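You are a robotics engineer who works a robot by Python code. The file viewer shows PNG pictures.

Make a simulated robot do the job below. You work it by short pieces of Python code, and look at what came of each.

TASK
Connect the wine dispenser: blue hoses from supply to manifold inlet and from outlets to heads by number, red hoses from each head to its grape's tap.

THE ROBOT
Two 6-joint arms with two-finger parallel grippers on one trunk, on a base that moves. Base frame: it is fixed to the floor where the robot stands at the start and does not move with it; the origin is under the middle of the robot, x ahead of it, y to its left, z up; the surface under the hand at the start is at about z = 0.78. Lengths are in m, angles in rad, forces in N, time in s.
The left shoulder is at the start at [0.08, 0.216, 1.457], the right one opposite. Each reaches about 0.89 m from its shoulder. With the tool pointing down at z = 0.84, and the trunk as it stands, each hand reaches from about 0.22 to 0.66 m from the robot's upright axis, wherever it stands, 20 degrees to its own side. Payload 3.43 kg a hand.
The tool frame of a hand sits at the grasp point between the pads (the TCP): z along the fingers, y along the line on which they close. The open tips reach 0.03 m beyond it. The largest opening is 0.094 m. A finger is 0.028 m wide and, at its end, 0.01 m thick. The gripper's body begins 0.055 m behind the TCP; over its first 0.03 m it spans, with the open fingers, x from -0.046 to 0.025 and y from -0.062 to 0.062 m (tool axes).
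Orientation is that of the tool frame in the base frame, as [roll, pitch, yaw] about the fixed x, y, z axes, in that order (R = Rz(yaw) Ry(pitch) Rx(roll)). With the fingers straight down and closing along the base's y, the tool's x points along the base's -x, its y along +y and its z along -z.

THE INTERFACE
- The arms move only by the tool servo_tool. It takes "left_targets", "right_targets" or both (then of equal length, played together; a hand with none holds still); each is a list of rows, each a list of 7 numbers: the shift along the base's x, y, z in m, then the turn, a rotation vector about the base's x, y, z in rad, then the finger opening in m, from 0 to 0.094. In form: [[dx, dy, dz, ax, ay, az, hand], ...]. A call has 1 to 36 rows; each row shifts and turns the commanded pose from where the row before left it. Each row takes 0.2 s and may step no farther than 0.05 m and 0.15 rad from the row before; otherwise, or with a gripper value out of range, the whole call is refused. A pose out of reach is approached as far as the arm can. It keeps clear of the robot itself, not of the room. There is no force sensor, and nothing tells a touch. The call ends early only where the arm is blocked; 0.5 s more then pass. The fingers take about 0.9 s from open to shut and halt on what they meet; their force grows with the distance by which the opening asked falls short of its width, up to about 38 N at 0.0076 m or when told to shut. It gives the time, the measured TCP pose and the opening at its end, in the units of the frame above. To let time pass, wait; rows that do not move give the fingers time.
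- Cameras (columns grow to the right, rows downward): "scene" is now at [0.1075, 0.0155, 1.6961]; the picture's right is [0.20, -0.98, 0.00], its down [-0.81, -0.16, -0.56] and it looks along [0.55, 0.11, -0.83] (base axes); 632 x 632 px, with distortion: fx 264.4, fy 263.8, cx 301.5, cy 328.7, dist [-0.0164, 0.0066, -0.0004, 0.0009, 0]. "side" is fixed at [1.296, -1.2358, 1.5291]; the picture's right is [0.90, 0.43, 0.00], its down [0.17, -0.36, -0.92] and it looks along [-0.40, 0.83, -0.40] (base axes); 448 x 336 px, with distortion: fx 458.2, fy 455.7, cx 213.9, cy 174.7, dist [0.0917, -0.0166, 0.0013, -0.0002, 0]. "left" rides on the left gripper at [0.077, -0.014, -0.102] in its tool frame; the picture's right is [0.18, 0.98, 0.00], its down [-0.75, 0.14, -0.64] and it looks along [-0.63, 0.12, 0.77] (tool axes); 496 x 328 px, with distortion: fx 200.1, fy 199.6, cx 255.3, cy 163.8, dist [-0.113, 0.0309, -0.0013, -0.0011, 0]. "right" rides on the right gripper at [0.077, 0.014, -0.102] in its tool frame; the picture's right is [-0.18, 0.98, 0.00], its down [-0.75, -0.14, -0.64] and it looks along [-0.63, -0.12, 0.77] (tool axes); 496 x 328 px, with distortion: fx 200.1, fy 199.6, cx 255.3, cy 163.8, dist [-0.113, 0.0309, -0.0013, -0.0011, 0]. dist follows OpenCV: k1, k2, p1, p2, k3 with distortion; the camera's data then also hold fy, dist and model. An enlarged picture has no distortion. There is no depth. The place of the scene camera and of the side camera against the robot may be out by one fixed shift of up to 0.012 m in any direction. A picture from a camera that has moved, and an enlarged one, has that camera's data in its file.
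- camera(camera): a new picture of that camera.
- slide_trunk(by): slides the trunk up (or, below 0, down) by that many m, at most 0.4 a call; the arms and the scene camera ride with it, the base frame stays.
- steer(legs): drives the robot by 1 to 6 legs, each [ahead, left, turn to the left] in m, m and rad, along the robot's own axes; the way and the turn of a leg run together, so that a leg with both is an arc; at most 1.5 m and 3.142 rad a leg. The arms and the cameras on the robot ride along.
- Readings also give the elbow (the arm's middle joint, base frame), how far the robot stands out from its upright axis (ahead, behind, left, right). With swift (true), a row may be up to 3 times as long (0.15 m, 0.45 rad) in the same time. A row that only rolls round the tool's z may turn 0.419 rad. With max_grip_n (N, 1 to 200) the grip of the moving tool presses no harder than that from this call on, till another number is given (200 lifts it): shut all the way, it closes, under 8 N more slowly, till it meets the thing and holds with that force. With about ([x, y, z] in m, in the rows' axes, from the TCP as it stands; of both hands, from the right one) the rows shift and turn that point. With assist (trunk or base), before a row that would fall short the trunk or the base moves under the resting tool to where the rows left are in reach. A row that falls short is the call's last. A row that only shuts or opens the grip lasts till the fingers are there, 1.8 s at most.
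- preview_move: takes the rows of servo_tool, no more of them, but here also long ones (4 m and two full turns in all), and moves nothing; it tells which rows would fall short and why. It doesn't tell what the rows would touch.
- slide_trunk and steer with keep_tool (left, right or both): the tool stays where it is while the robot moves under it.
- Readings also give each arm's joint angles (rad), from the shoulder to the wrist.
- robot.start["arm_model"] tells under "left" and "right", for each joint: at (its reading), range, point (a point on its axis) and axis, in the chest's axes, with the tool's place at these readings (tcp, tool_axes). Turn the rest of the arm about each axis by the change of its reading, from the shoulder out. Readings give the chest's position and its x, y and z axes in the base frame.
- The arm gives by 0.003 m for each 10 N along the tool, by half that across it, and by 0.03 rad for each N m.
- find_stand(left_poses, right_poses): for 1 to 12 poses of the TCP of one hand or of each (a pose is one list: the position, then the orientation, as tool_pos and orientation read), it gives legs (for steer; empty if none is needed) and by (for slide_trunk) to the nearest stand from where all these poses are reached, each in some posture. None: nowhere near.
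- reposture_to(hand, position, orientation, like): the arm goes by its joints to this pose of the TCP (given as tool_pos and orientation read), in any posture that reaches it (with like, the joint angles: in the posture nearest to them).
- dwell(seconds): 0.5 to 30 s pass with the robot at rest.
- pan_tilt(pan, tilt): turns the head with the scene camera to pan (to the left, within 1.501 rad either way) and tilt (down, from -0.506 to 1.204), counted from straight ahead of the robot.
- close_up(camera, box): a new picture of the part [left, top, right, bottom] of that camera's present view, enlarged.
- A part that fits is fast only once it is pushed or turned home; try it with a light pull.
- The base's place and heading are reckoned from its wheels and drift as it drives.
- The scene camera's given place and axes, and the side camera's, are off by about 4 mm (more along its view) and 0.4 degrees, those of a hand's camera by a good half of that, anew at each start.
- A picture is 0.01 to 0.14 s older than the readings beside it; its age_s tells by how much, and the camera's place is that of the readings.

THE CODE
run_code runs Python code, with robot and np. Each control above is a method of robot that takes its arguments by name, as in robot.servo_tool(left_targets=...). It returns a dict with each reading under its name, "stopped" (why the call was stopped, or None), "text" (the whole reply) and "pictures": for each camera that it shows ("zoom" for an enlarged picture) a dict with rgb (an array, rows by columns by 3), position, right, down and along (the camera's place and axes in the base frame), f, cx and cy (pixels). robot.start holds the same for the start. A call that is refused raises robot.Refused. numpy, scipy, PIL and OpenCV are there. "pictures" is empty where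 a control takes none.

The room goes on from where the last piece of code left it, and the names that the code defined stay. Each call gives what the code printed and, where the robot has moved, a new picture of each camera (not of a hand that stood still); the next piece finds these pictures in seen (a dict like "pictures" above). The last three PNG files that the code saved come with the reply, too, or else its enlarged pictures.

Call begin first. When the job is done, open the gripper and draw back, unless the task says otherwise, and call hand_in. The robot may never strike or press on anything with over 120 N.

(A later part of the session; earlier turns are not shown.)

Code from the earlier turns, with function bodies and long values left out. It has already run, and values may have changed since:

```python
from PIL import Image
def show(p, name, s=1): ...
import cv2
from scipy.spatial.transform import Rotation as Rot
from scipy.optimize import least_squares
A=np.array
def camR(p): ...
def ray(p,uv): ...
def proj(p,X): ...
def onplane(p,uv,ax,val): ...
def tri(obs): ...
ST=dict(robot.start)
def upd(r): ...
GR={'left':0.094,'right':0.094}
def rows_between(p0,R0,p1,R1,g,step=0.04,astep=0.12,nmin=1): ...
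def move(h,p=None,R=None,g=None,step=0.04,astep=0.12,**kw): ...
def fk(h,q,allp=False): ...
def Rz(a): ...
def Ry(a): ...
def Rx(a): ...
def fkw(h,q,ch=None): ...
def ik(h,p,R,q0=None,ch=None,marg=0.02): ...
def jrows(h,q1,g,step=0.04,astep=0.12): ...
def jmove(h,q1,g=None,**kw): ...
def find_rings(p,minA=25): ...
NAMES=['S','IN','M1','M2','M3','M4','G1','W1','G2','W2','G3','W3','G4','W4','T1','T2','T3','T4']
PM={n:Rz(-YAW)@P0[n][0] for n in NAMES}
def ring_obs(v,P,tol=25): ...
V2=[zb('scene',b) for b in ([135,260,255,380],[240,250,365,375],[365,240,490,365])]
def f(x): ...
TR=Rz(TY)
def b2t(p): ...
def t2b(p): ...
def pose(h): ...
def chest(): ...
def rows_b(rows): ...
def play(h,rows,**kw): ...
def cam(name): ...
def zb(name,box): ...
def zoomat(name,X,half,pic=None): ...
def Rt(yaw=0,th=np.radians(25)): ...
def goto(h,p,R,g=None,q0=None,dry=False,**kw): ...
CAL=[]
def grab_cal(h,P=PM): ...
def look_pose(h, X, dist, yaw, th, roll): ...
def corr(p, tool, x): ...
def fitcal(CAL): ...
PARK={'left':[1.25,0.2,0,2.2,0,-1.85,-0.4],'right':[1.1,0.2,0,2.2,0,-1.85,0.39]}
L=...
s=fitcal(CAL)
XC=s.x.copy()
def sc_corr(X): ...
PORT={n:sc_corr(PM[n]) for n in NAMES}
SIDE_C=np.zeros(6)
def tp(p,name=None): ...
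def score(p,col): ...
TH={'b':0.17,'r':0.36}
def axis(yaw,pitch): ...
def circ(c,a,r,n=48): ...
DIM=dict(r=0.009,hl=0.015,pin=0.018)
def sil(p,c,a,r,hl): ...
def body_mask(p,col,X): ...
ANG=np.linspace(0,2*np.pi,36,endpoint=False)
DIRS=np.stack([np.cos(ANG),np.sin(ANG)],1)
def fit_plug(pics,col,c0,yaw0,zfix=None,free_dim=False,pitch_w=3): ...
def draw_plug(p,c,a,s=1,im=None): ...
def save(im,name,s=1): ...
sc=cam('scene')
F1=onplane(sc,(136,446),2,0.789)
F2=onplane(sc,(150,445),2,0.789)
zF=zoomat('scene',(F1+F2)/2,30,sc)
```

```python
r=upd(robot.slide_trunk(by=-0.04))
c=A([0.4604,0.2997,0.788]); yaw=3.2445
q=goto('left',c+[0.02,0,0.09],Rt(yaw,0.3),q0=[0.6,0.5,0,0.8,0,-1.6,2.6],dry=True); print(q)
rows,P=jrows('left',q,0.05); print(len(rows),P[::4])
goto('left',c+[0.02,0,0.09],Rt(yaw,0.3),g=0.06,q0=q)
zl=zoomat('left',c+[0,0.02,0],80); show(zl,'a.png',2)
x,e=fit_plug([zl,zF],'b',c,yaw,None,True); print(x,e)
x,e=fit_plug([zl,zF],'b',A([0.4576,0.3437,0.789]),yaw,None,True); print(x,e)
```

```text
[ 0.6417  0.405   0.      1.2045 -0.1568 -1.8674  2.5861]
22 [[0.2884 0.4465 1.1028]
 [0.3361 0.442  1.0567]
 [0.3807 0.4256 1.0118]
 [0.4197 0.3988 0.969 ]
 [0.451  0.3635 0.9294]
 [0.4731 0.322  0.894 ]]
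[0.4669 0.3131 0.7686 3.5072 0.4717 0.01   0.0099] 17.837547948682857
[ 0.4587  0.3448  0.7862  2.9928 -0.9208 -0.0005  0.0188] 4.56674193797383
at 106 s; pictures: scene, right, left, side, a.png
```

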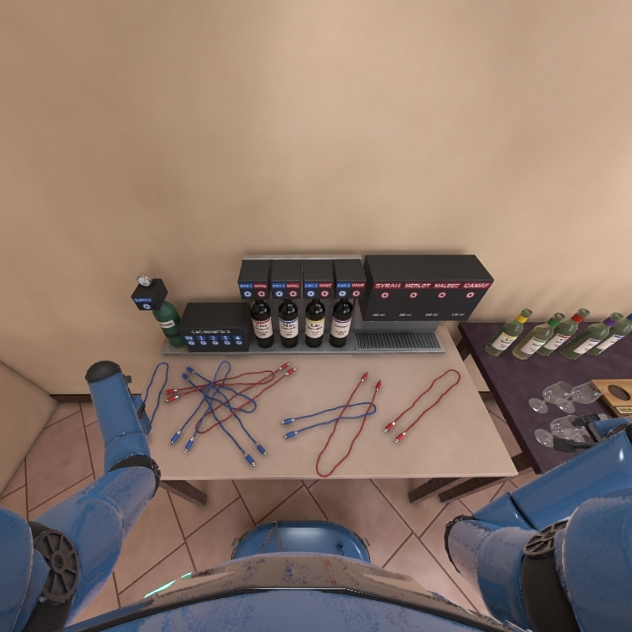

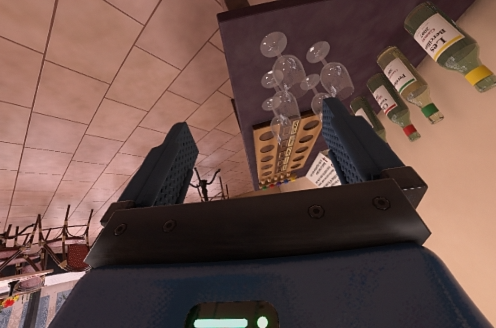

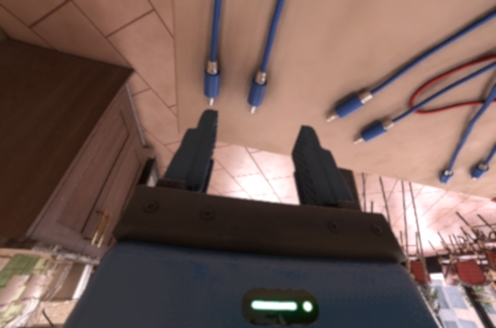

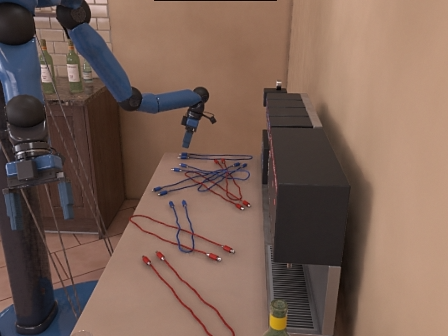

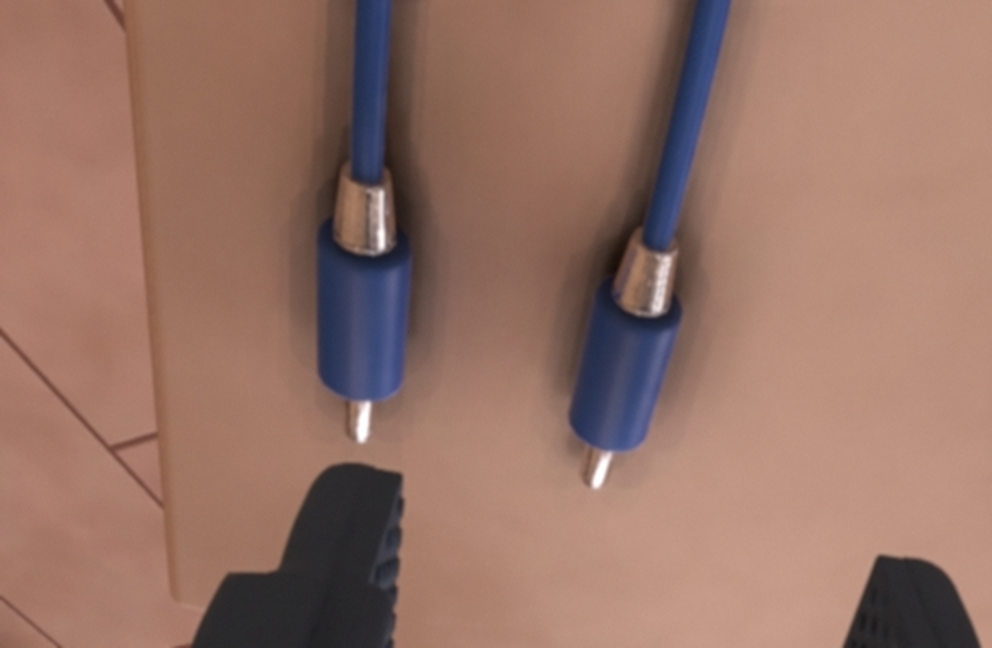

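```python
def score(p,col):
    im=p['rgb'].astype(np.float32)+4
    R_,G_,B_=im[...,0],im[...,1],im[...,2]
    return (B_-R_)/(B_+R_) if col=='b' else (R_-G_)/(R_+G_)
TH={'b':0.04,'r':0.27}
def fit_plug(pics,col,c0,yaw0,zfix=None,free_dim=False,pitch_w=3):
    sup=[]
    for p in pics:
        m,ce=body_mask(p,col,c0); ys,xs=np.nonzero(m); sup.append((np.stack([xs,ys],1)@DIRS.T).max(0)+0.3)
    def f(x):
        r,hl=(x[5],x[6]) if free_dim else (DIM['r'],DIM['hl'])
        out=[((sil(p,x[:3],axis(x[3],x[4]),r,hl)@DIRS.T).max(0)-s_)*((x[:3]-p['position'])@p['along'])/p['f']*1000 for p,s_ in zip(pics,sup)]
        out.append([x[4]*pitch_w,(x[2]-zfix)*3e4 if zfix else 0,(x[5]-0.008)*1,(x[6]-0.013)*1])
        return np.concatenate(out)
    s=least_squares(f,[*c0,yaw0,0,0.008,0.013],loss='soft_l1',f_scale=0.3,x_scale=[1e-3]*3+[.05,.05,1e-3,1e-3])
    return s.x,s.fun[:-4].std()
for c0,a_,b_ in((c,(596,487),(357,408)),(A([0.4576,0.3437,0.789]),(358,441),(214,418))):
    x,e=fit_plug([zl,zF],'b',c0,yaw,None,True); print(x,e)
    print(fit_plug([zl],'b',c0,yaw,x[2],True))
    t,e=tri([(zl,A(a_)/2),(zF,b_)]); print('tip',t,e,np.linalg.norm(t-x[:3]))
# finger tip corners in the tool frame
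tp_,tR=zl['tool']
print(ST['left_gripper_width'])
g=ST['left_gripper_width']
im=zl['rgb'].copy()
for sy in(-1,1):
    pts=[tp_+tR@A([sx*0.014,sy*(g/2+dy),dz]) for sx,dy,dz in((1,0,0),(1,0,0.03),(1,0.01,0.03),(1,0,0.03),(-1,0,0.03),(-1,0,0))]
    cv2.polylines(im,[(proj(zl,pts)*16).astype(np.int32)],False,(0,255,0),1,cv2.LINE_AA,4)
DIM.update(r=x[5],hl=x[6]); save(draw_plug(zl,x[:3],axis(x[3],x[4]),im=im),'a.png',2)
```

```text
[ 0.4601  0.2992  0.7895  3.1609 -0.1826  0.0068  0.013 ] 0.8814078778843683
(array([0.4611, 0.2988, 0.7895, 3.1983, 0.0561, 0.0071, 0.0101]), np.float64(0.3767983321401974))
tip [0.4343 0.297  0.7888] [0.001 0.001] 0.0259268623693956
[ 0.4573  0.3431  0.7893  3.1151 -0.2416  0.0068  0.0131] 0.8602795241028818
(array([0.4586, 0.3424, 0.7893, 3.2046, 0.0865, 0.0072, 0.0101]), np.float64(0.3799812450526786))
tip [0.4315 0.3416 0.7884] [0.0005 0.0005] 0.025902878875819945
0.06
at 106 s; pictures: a.png
```

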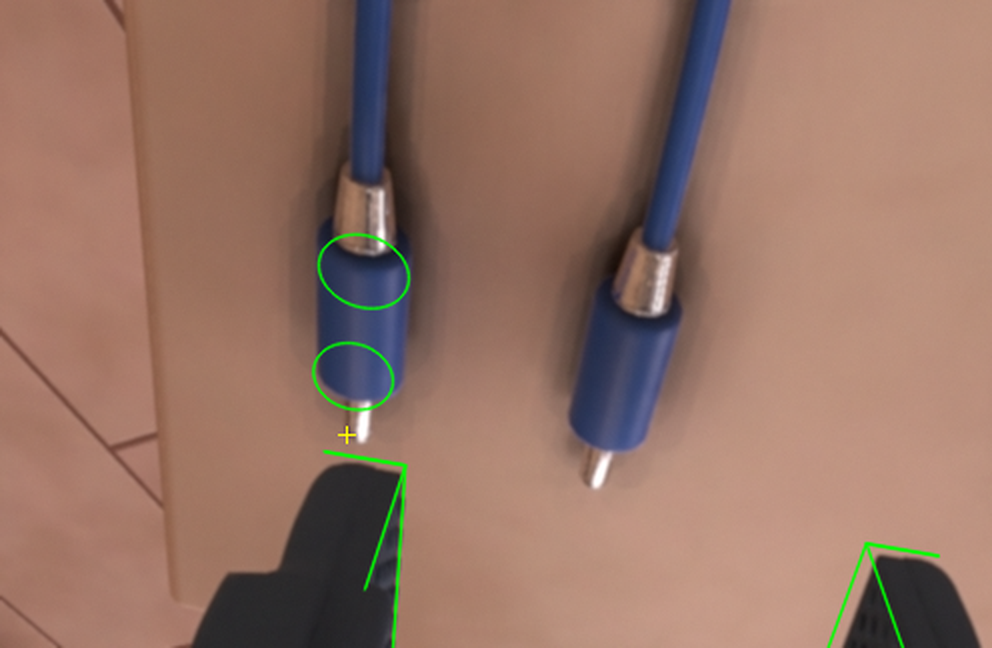

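```python
def body_mask(p,col,X):
    m=(cv2.GaussianBlur(score(p,col),(0,0),0.7)>TH[col]).astype(np.uint8)
    d=(A(X)-p['position'])@p['along']; k=max(3,int(0.008*p['f']/d)|1)
    mo=cv2.morphologyEx(m,cv2.MORPH_OPEN,cv2.getStructuringElement(cv2.MORPH_ELLIPSE,(k,k)))
    n,lab,st,ce=cv2.connectedComponentsWithStats(mo)
    uv=proj(p,X)
    i=1+np.argmin(np.linalg.norm(ce[1:]-uv,axis=1)); g=(lab==i).astype(np.uint8)
    for j in range(max(1,int(k*0.5))): g=cv2.dilate(g,np.ones((3,3),np.uint8))&m
    return g,ce[i]
def fit_plug(pics,col,c0,yaw0,zfix=None,free_dim=False,pitch_w=3,pitch0=0):
    sup=[]
    for p in pics:
        m,ce=body_mask(p,col,c0); ys,xs=np.nonzero(m); sup.append((np.stack([xs,ys],1)@DIRS.T).max(0)+0.3)
    W=[np.ones(36) for p in pics]
    def f(x):
        r,hl=(x[5],x[6]) if free_dim else (DIM['r'],DIM['hl'])
        out=[w*((sil(p,x[:3],axis(x[3],x[4]),r,hl)@DIRS.T).max(0)-s_)*((x[:3]-p['position'])@p['along'])/p['f']*1000 for p,s_,w in zip(pics,sup,W)]
        out.append([x[4]*pitch_w,(x[2]-zfix)*3e4 if zfix else 0,(x[5]-0.0072)*1,(x[6]-0.012)*1])
        return np.concatenate(out)
    x=A([*c0,yaw0,pitch0,0.0072,0.012])
    for it in range(3):
        for p,w in zip(pics,W):
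            a=axis(x[3],x[4]); S=sil(p,x[:3],a,DIM['r'],DIM['hl']); sp=S[(S@DIRS.T).argmax(0)]
            sgn=1 if (p['position']-x[:3])@a>0 else -1
            rr_=0.0035 if sgn>0 else 0.0062
            hull=cv2.convexHull(proj(p,np.vstack([circ(x[:3]+sgn*a*DIM['hl'],a,rr_),circ(x[:3]+sgn*a*(DIM['hl']+0.02),a,rr_)])).astype(np.float32))
            w[:]=[0.05 if cv2.pointPolygonTest(hull,(float(u),float(v)),False)>0 else 1 for u,v in sp]
        s=least_squares(f,x,loss='soft_l1',f_scale=0.3,x_scale=[1e-3]*3+[.05,.05,1e-3,1e-3]); x=s.x
    return s.x,s.fun[:-4].std()
DIM.update(r=0.0072,hl=0.012,pin=0.014)
im=zl['rgb'].copy(); im2=zF['rgb'].copy()
for c0 in (c,A([0.4576,0.3437,0.789])):
    x,e=fit_plug([zl,zF],'b',c0,yaw,None,True); print(x,e)
    print(fit_plug([zl],'b',c0,yaw,x[2],True)); print(fit_plug([zF],'b',c0,yaw,x[2],True))
    im=draw_plug(zl,x[:3],axis(x[3],x[4]),im=im); im2=draw_plug(zF,x[:3],axis(x[3],x[4]),im=im2)
save(im,'a.png',2); save(im2[200:460,150:470],'b.png',3)
for v,uv in ((V2[0],(420,393)),(V2[0],(70,239)),(V2[0],(73,170)),(V2[1],(240,204)),(V2[2],(300,251)),(V2[0],(420,512)),(V2[1],(240,290)),(V2[2],(300,444))):
    print(onplane(tp(v,'scene'),uv,0,0.8105))
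print(PORT)
```

```text
[ 0.4606  0.2997  0.7883  3.1965 -0.0738  0.007   0.013 ] 0.7059469177728326
(array([ 0.462 ,  0.2989,  0.7883,  3.2168, -0.0133,  0.007 ,  0.0125]), np.float64(0.07700866865346534))
(array([0.4604, 0.3001, 0.7883, 3.2649, 0.0976, 0.0074, 0.0128]), np.float64(0.10752584758411182))
[ 0.4577  0.3439  0.7882  3.1728 -0.1024  0.0069  0.0131] 0.7570344162874345
(array([0.4594, 0.3428, 0.7882, 3.2097, 0.0086, 0.0071, 0.0124]), np.float64(0.051294965628473535))
(array([0.4577, 0.3443, 0.7882, 3.2622, 0.083 , 0.0074, 0.0128]), np.float64(0.13651918597672508))
[0.8105 0.1139 0.9504]
[0.8105 0.2971 1.1039]
[0.8105 0.2703 1.161 ]
[ 0.8105 -0.168   1.1655]
[ 0.8105 -0.5996  1.1659]
[0.8105 0.1505 0.8028]
[ 0.8105 -0.165   1.0912]
[ 0.8105 -0.664   0.9828]
{'S': array([0.8095, 0.3033, 1.0614]), 'IN': array([0.8102, 0.2155, 0.8639]), 'M1': array([0.8099, 0.1692, 0.8642]), 'M2': array([0.8098, 0.123 , 0.8643]), 'M3': array([0.8098, 0.0768, 0.8644]), 'M4': array([0.8098, 0.0305, 0.8644]), 'G1': array([ 0.8102, -0.0412,  1.1129]), 'W1': array([ 0.8102, -0.0853,  1.1129]), 'G2': array([ 0.8102, -0.1415,  1.1129]), 'W2': array([ 0.8105, -0.1857,  1.1127]), 'G3': array([ 0.8101, -0.2418,  1.1129]), 'W3': array([ 0.8103, -0.2859,  1.1128]), 'G4': array([ 0.8103, -0.3421,  1.1127]), 'W4': array([ 0.8108, -0.3864,  1.1124]), 'T1': array([ 0.8105, -0.4794,  1.1045]), 'T2': array([ 0.8106, -0.5717,  1.1044]), 'T3': array([ 0.8107, -0.6638,  1.1043]), 'T4': array([ 0.811 , -0.7561,  1.1041])}
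at 106 s; pictures: a.png, b.png
```

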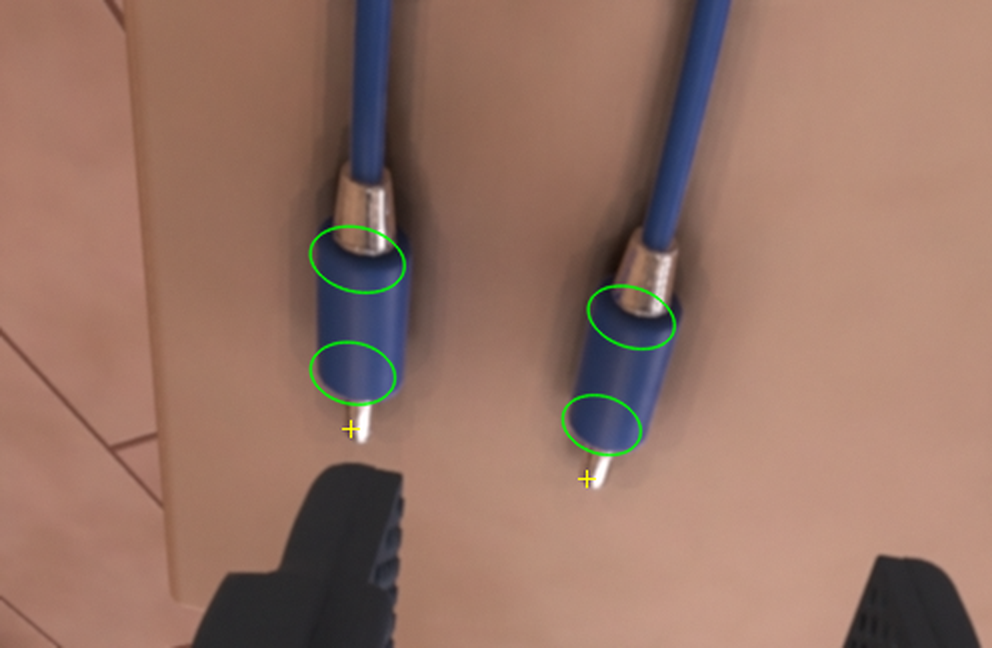

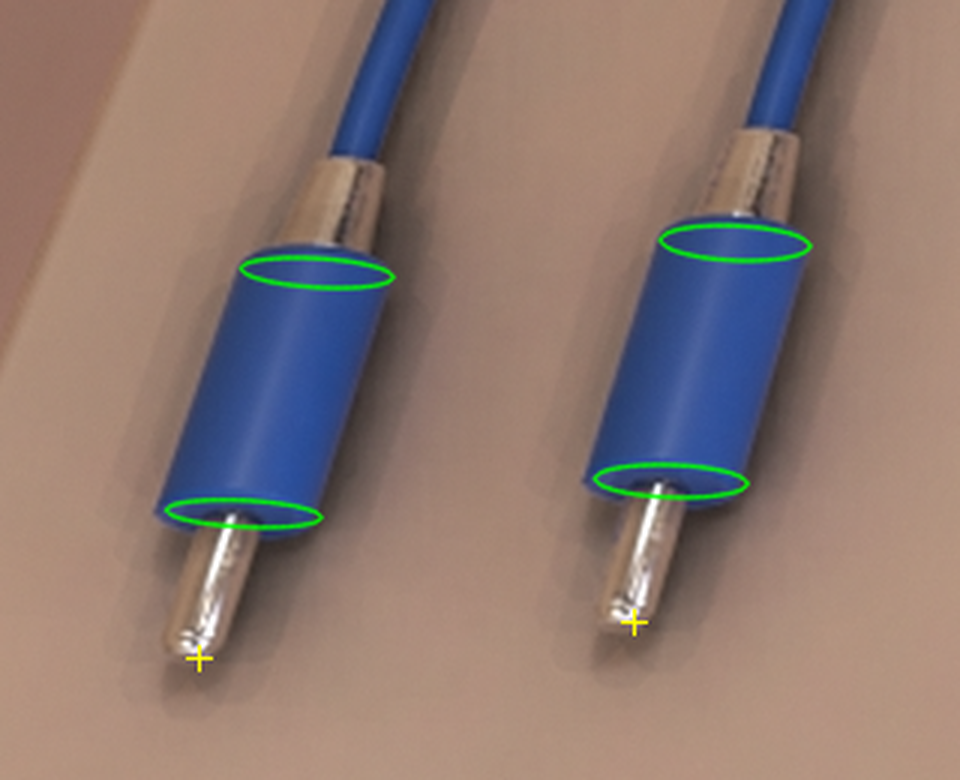

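```python
DIM.update(r=0.0072,hl=0.0125,pin=0.015)
TH22=np.radians(22); ZT=0.781
def grasp_pose(c,yaw,th=TH22,clear=0.001,gap=0.001,zt=None):
    R=Rt(yaw,th); a=axis(yaw,0)
    corner=A([c[0],c[1],(zt or ZT)+clear])+a*(DIM['hl']-gap-0.028*np.cos(th))
    return corner-R@A([0.014,0,0.03]),R
def rel(h,d,n=1,g=None,w=(0,0,0),**kw):
    if g is not None: GR[h]=g
    return play(h,[[*(A(d,float)/n),*(A(w,float)/n),GR[h]]]*n,**kw)
def lowest(h):
    p,R=pose(h); return min((p+R@A([sx*0.014,0,0.03]))[2] for sx in(-1,1))
c=A([0.4594,0.3428,0.7882]); yaw=3.22
r=upd(robot.slide_trunk(by=-0.02))
p,R=grasp_pose(c,yaw); print(goto('left',p,R,dry=True))
move('left',p+[0,0,0.025],R,g=0.034)
zl=zoomat('left',c,60); x,e=fit_plug([zl],'b',c,yaw,ZT+0.0072); print(x,e)
save(draw_plug(zl,x[:3],axis(x[3],x[4])),'a.png',2)
c=x[:3];yaw=x[3]; p,R=grasp_pose(c,yaw)
move('left',p+[0,0,0.004],R,step=0.01); print(lowest('left'))
for i in range(6):
    rel('left',[0,0,-0.001]); print(i,lowest('left'),pose('left')[0],ST['left_joint angles'])
```

```text
[ 0.6988  0.5748  0.      0.7666 -0.2174 -1.6591  2.5464]
[ 0.4593  0.3426  0.7882  3.2171 -0.0493  0.0072  0.012 ] 0.08565000829990722
0.7847417373260073
0 0.7842382543683273 [0.473  0.3446 0.8173] [0.7, 0.567, 0.0, 0.792, -0.216, -1.676, 2.538]
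1 0.783441795557043 [0.4726 0.3434 0.8165] [0.7, 0.571, 0.0, 0.784, -0.216, -1.67, 2.539]
2 0.7826417955570429 [0.4707 0.3434 0.8157] [0.702, 0.567, 0.0, 0.787, -0.216, -1.67, 2.539]
3 0.781241795557043 [0.4731 0.3443 0.8143] [0.702, 0.571, 0.0, 0.775, -0.216, -1.663, 2.541]
4 0.780241795557043 [0.4717 0.3443 0.8133] [0.702, 0.574, 0.0, 0.766, -0.216, -1.656, 2.543]
5 0.780241795557043 [0.4717 0.3443 0.8133] [0.702, 0.574, 0.0, 0.766, -0.216, -1.656, 2.543]
at 112 s; pictures: scene, right, left, side, a.png
```

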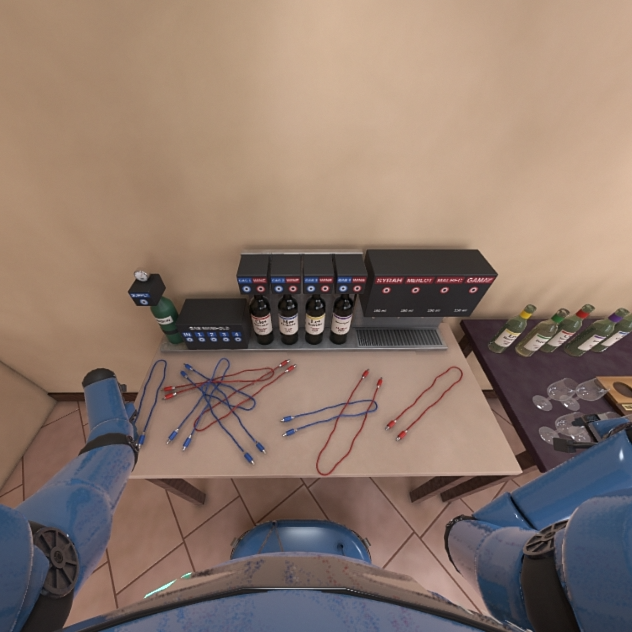

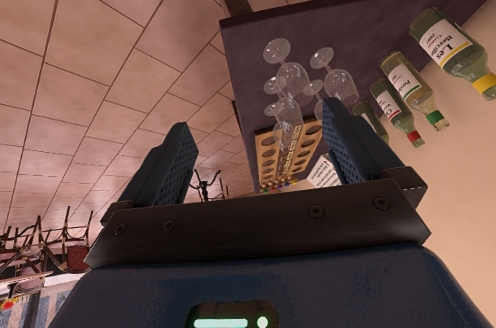

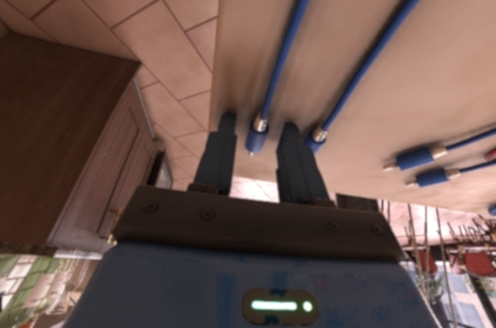

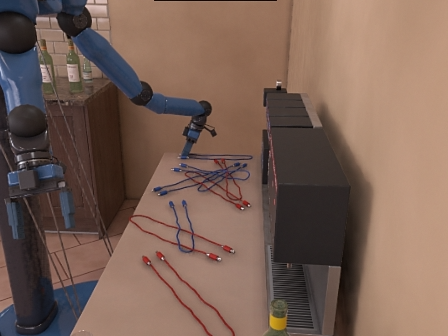

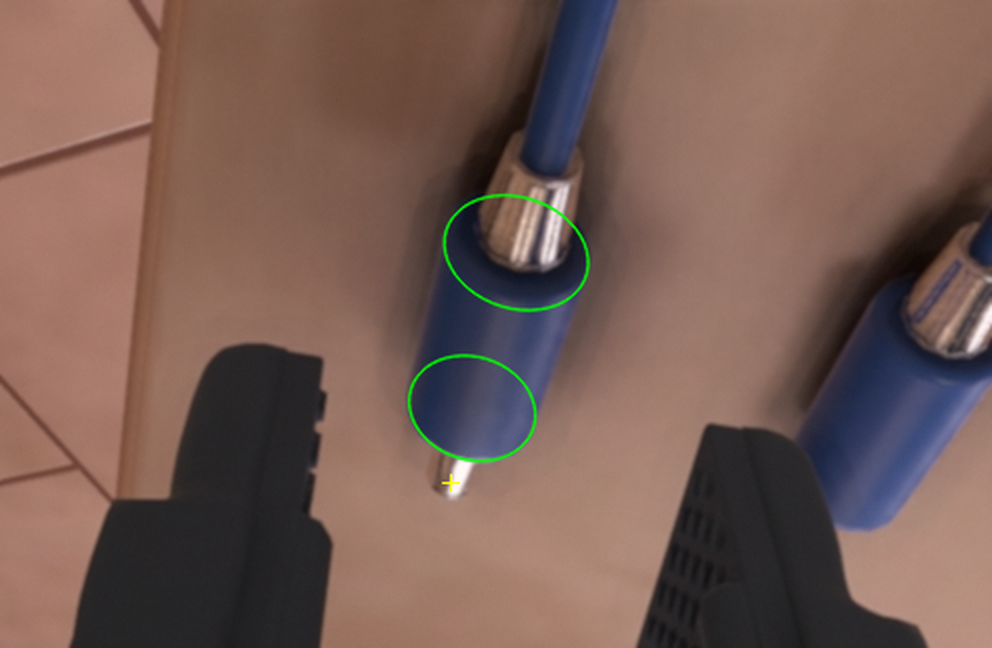

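```python
ZT=0.7803
rel('left',[0,0,0.002]); print(lowest('left'))
zl=zoomat('left',c,50); show(zl,'a.png',2)
x,e=fit_plug([zl],'b',c,yaw,0.788); print(x,e)
tp_,tR=pose('left'); print('in tool',tR.T@(x[:3]-tp_),tR.T@axis(x[3],x[4]))
r=rel('left',[0,0,0],g=0.0); print(ST['left_gripper_width'])
z2=zoomat('left',c,50); show(z2,'b.png',2)
rel('left',[0,0,0.05],3); print(ST['left_gripper_width'],lowest('left'))
z3=zoomat('left',c+[0,0,0.05],50); show(z3,'c.png',2)
```

```text
0.7819417955570429
[ 0.4594  0.3426  0.788   3.2168 -0.0289  0.0072  0.012 ] 0.09915655396051583
in tool [-0.0013  0.0018  0.0296] [-0.9163 -0.0017  0.4004]
0.013
0.013 0.833741795557043
at 114 s; pictures: scene, left, side, a.png, b.png, c.png
```

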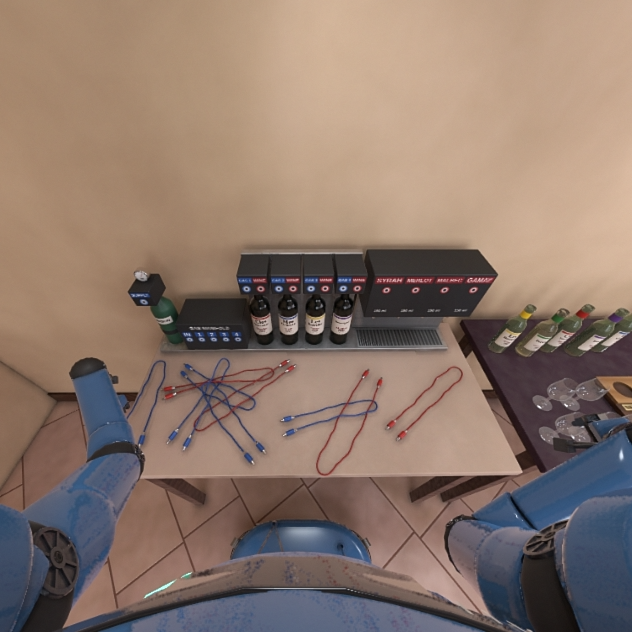

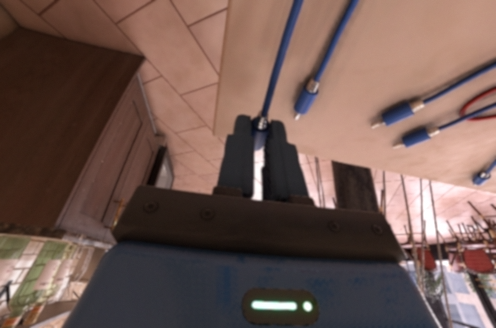

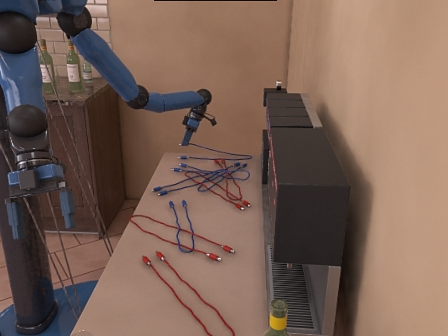

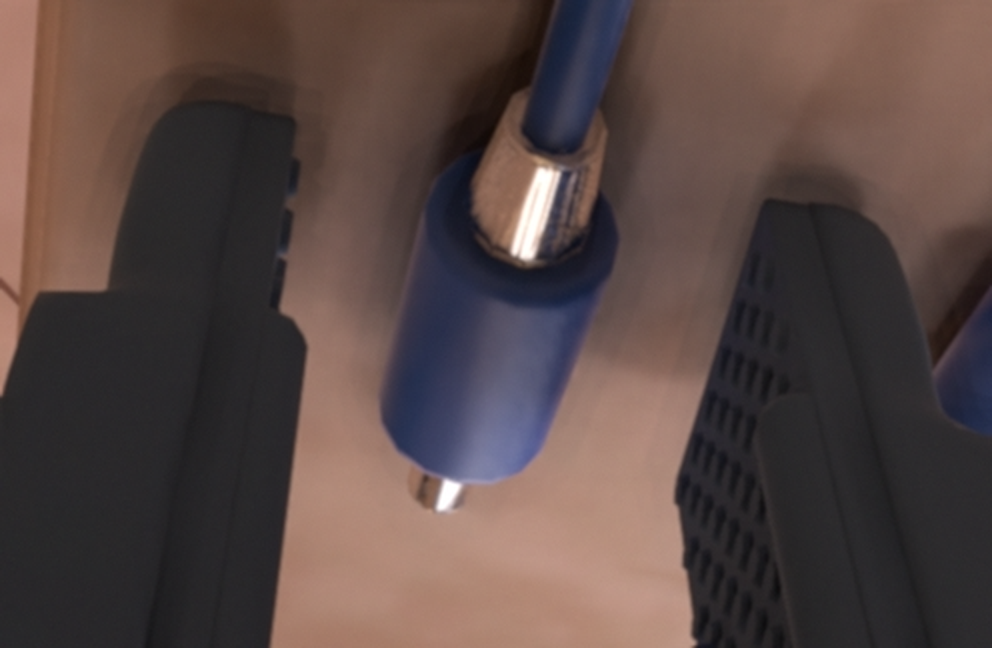

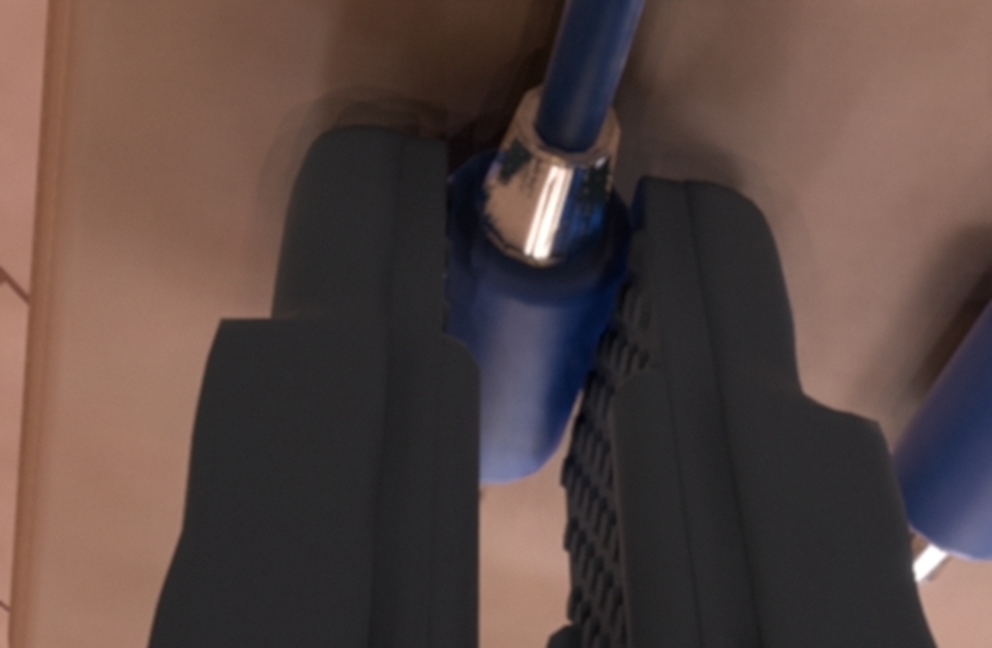

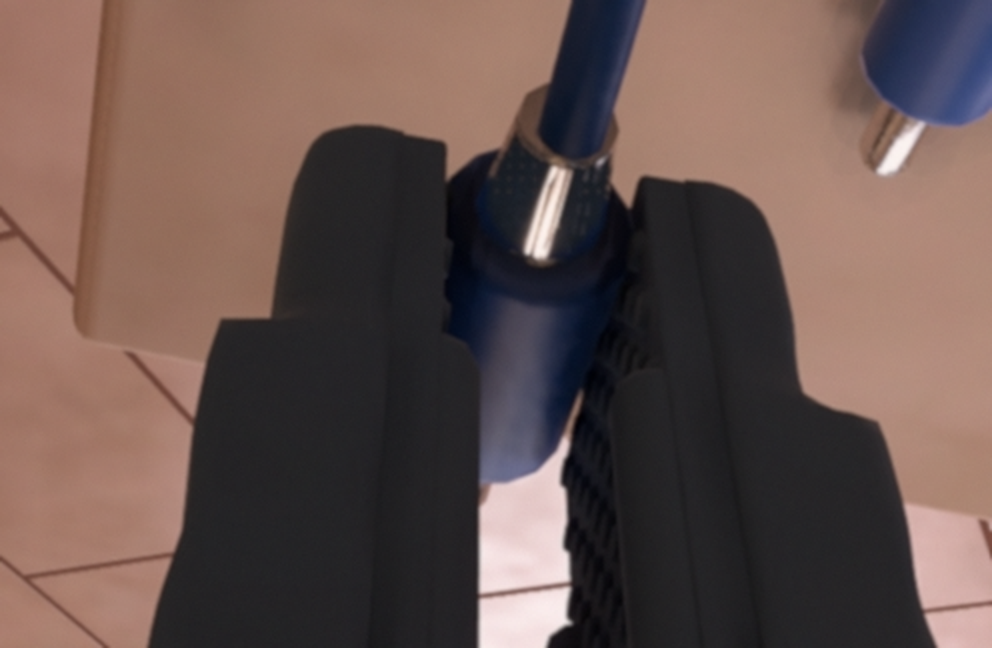

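```python
def path(h,wps,step=0.03,astep=0.12,**kw):
    p0,R0=pose(h); rows=[]
    for p,R in wps:
        rows+=rows_between(p0,R0,A(p,float),R,GR[h],step,astep); p0,R0=A(p,float),R
    return play(h,rows,**kw)
def check(h,wps,q0=None,step=0.04,ch=None):
    p0,R0=pose(h); q=A(ST[h+'_joint angles']) if q0 is None else q0; ok=True
    for p,R in wps:
        rows=rows_between(p0,R0,A(p,float),R,0,step,0.2)
        for r_ in rows:
            p0=p0+r_[:3]; R0=Rot.from_rotvec(r_[3:6]).as_matrix()@R0
            q,e=ik(h,p0,R0,q,ch)
            if e>0.002: print('unreachable',p0,e,q.round(2)); ok=False; break
        if not ok: break
    return ok,q
HOLD={'left':(A([-0.0013,0,0.0296]),A([-0.9163,0,0.4004]))}
def ins_pose(h,port,d):
    # tool pose with the pin tip d before the port's face
    ct,at=HOLD[h]; th=np.arctan2(at[2],-at[0]); R=Rt(0,th)
    cw=PORT[port]-A([d+DIM['hl']+DIM['pin'],0,0])
    return cw-R@ct,R
p1,R1=ins_pose('left','S',0.03)
wps=[([0.50,0.32,0.88],Rt(2.6,0.2)),([0.56,0.28,0.95],Rt(1.5,0.2)),([0.64,0.28,1.03],Rt(0.5,0.4)),(p1-[0.04,0,0],R1),(p1,R1)]
ok,q=check('left',wps); print(ok,q)
if ok:
    path('left',wps); move('left',p1,R1)
    zs=zoomat('side',PORT['S']-[0.03,0,0],37); show(zs,'a.png',2)
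    zc=zoomat('scene',PORT['S']-[0.03,0,0],40); show(zc,'b.png',1.4)
    z3=zb('left',[205,100,305,166]); show(z3,'c.png',2)
```

```text
True [ 0.5218  0.8145  0.      1.1939  0.198  -1.643  -0.4611]
at 123 s; pictures: scene, left, side, a.png, b.png, c.png
```

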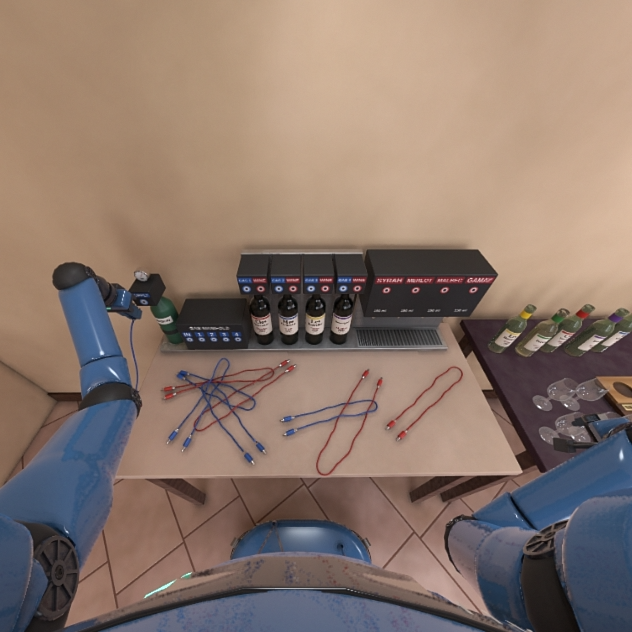

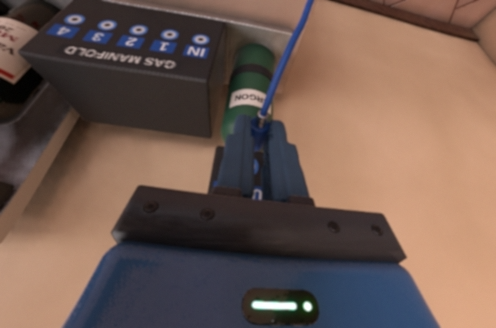

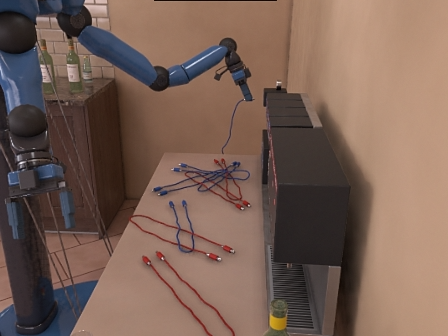

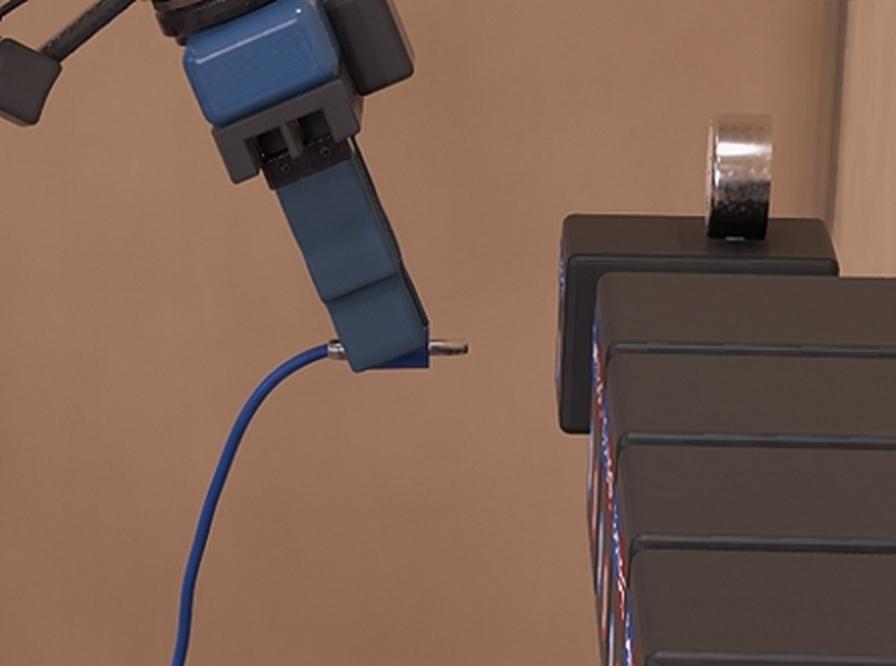

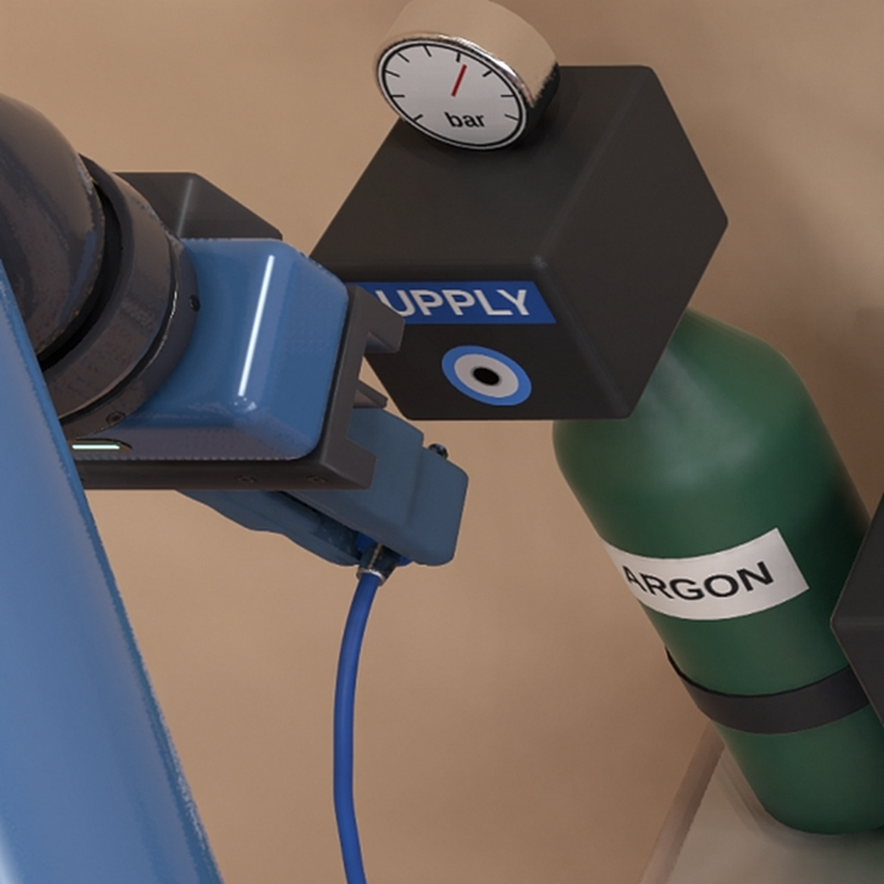

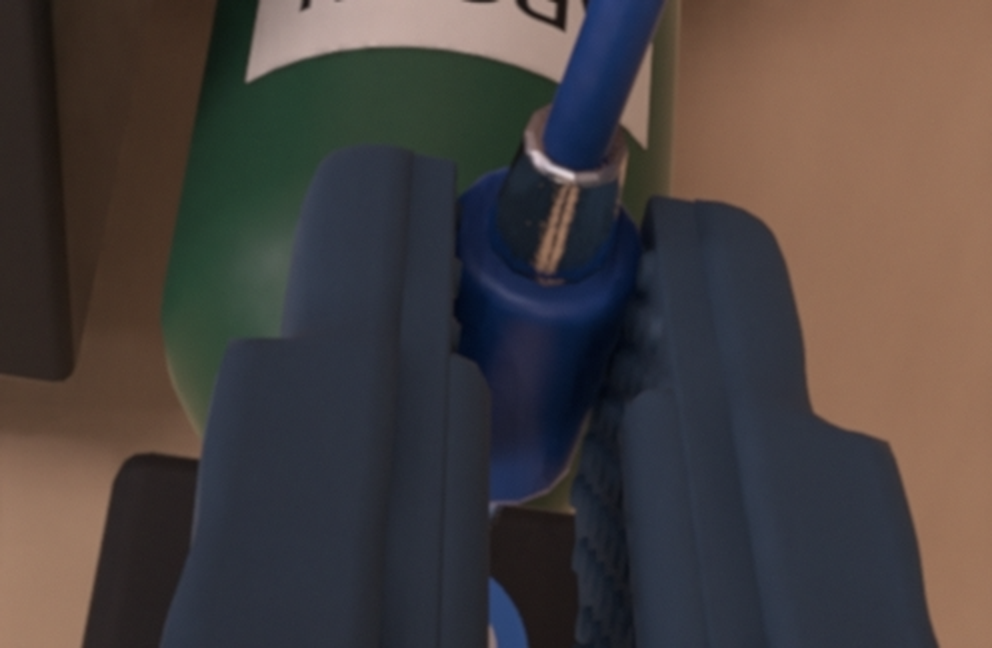

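```python
tp_,tR=pose('left'); ct,at=HOLD['left']; tip=tp_+tR@(ct+at*(DIM['hl']+DIM['pin']))
print('tip',tip,'port',PORT['S'])
print('side pred',proj(zs,tip)*2,'obs (468,348); port',proj(zs,PORT['S'])*2)
print('scene pred',proj(zc,tip)*1.4,'obs (440,448); port',proj(zc,PORT['S'])*1.4, ring_obs(zc,{'S':PORT['S']})['S']*1.4)
SIDE_OBS=[(zs,A([468,348])/2,tip)]
p1,R1=pose('left')
path('left',[(p1-[0.06,0,0],R1),([0.62,0.2,1.15],Rt(0,0.6))])
show(zb('scene',[70,270,270,470]),'a.png',1.5)
show(zb('side',[150,70,310,190]),'b.png',2)
```

```text
tip [0.7782 0.3022 1.0633] port [0.8095 0.3033 1.0614]
side pred [447.3258 327.0327] obs (468,348); port [535.1971 333.212 ]
Traceback (most recent call last):
  File "code25", line 5, in <module>
    print('scene pred',proj(zc,tip)*1.4,'obs (440,448); port',proj(zc,PORT['S'])*1.4, ring_obs(zc,{'S':PORT['S']})['S']*1.4)
                                                                                      ~~~~~~~~~~~~~~~~~~~~~~~~~~~~^^^^^
KeyError: 'S'
at 123 s; pictures: none, as the robot has not moved
```

```python
print('scene pred',proj(zc,tip)*1.4,'obs (440,448); port',proj(zc,PORT['S'])*1.4,'obs (487,375)')
SIDE_OBS=[(zs,A([468,348])/2,tip)]
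p1,R1=pose('left')
path('left',[(p1-[0.06,0,0],R1),([0.62,0.2,1.15],Rt(0,0.6))])
show(zb('scene',[70,270,270,470]),'a.png',1.5)
show(zb('side',[150,70,310,190]),'b.png',2)
```

```text
scene pred [446.3306 444.4877] obs (440,448); port [487.0798 375.8954] obs (487,375)
at 129 s; pictures: scene, left, side, a.png, b.png
```

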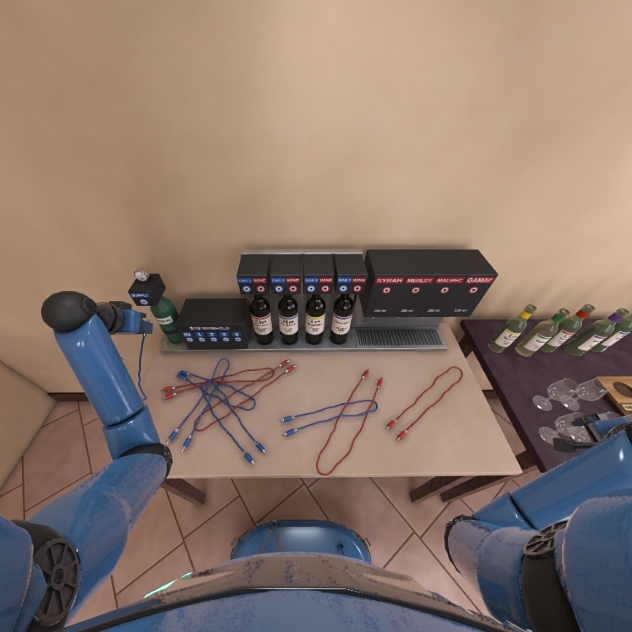

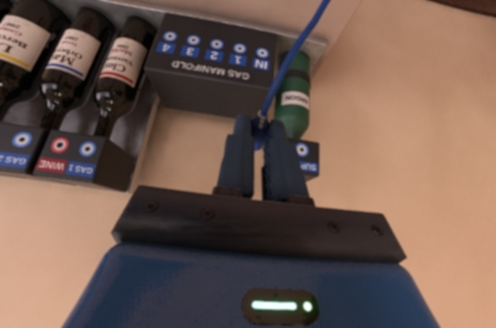

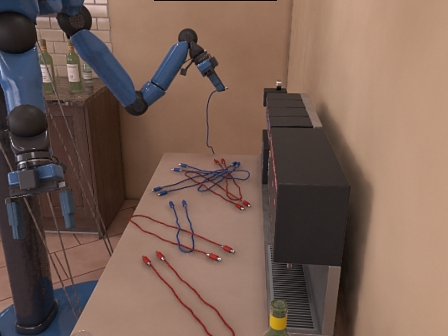

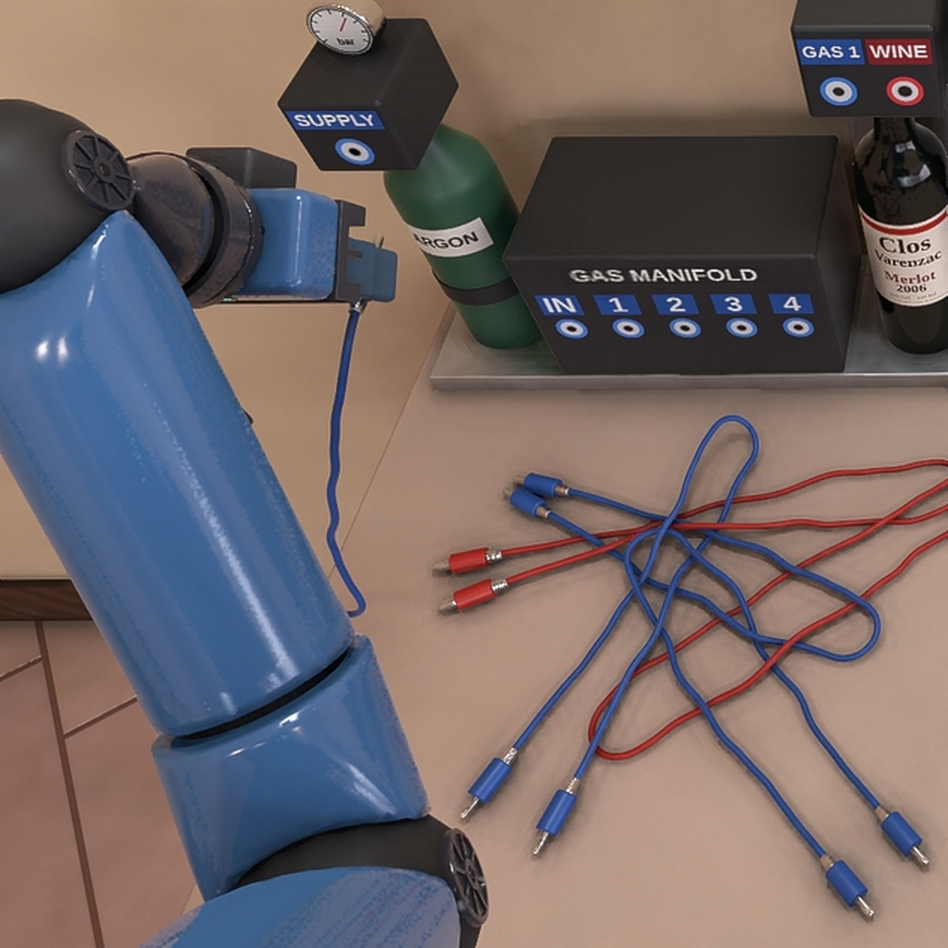

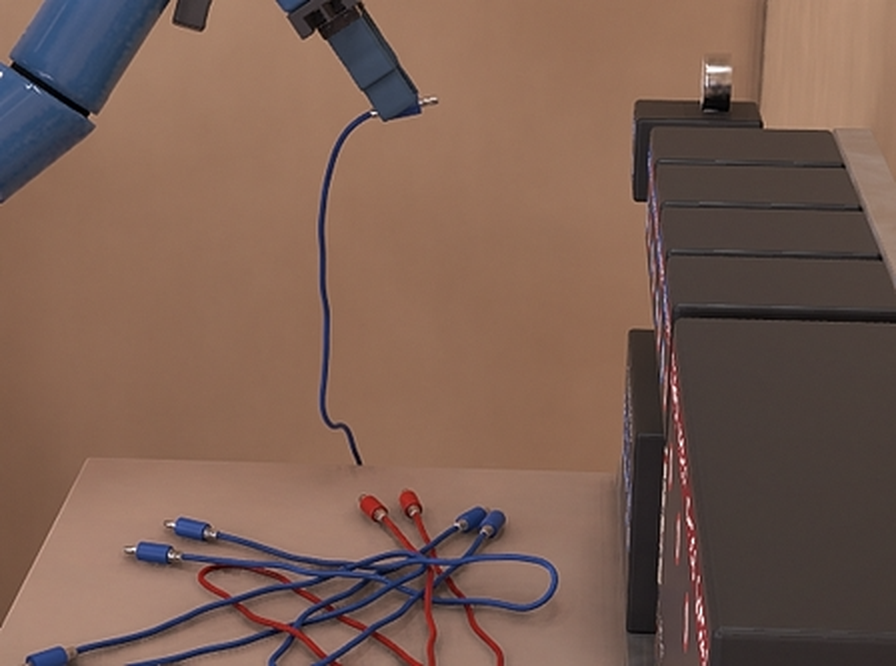

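```python
r=upd(robot.slide_trunk(by=0.10))
wps=[([0.62,0.16,1.33],Rt(0,0.9)),([0.62,0.16,1.42],Rt(0,1.1))]
ok,q=check('left',wps); print(ok,q)
if ok: path('left',wps,step=0.015)
upd(robot.dwell(seconds=1.5))
show(zb('side',[130,0,370,180]),'b.png',2)
```

```text
True [ 0.4701  0.5744  0.      2.3563  0.4246 -1.8508 -0.097 ]
at 138 s; pictures: scene, right, left, side, b.png
```

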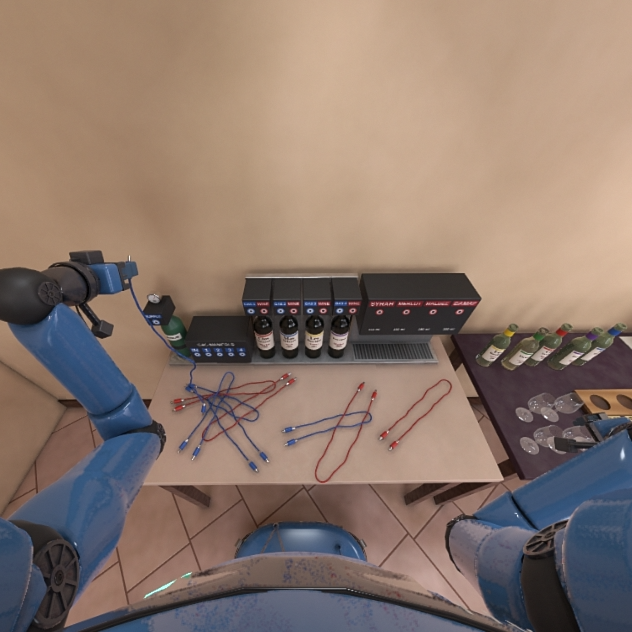

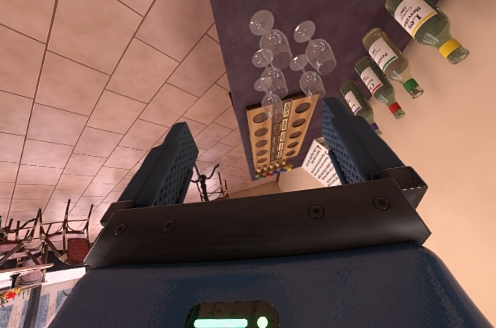

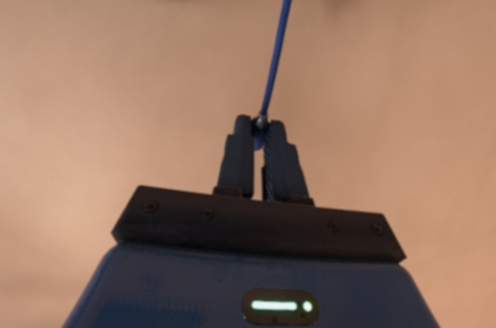

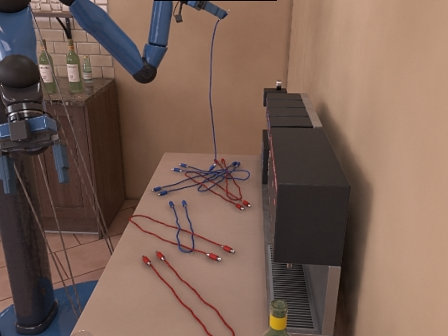

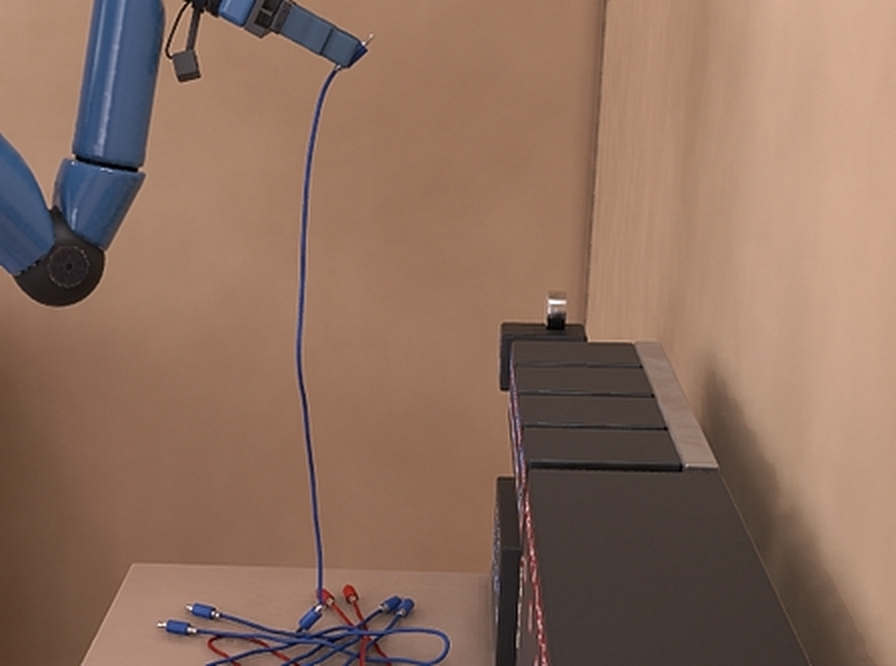

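```python
wps=[([0.62,0.16,1.47],Rt(0,1.2)),([0.50,0.30,1.47],Rt(0.4,1.45))]
ok,q=check('left',wps); print(ok,q)
if ok: path('left',wps,step=0.008)
upd(robot.dwell(seconds=3))
zs=zb('side',[130,100,250,190]); show(zs,'b.png',2)
zc=zb('scene',[110,370,240,500]); show(zc,'a.png',1.3)
```

```text
unreachable [0.5  0.3  1.47] 0.003926291821997092 [ 0.9   0.46  0.    2.55  0.49 -1.57 -0.06]
False [ 0.8959  0.4576  0.      2.5456  0.4906 -1.5717 -0.0645]
at 144 s; pictures: scene, side, b.png, a.png
```

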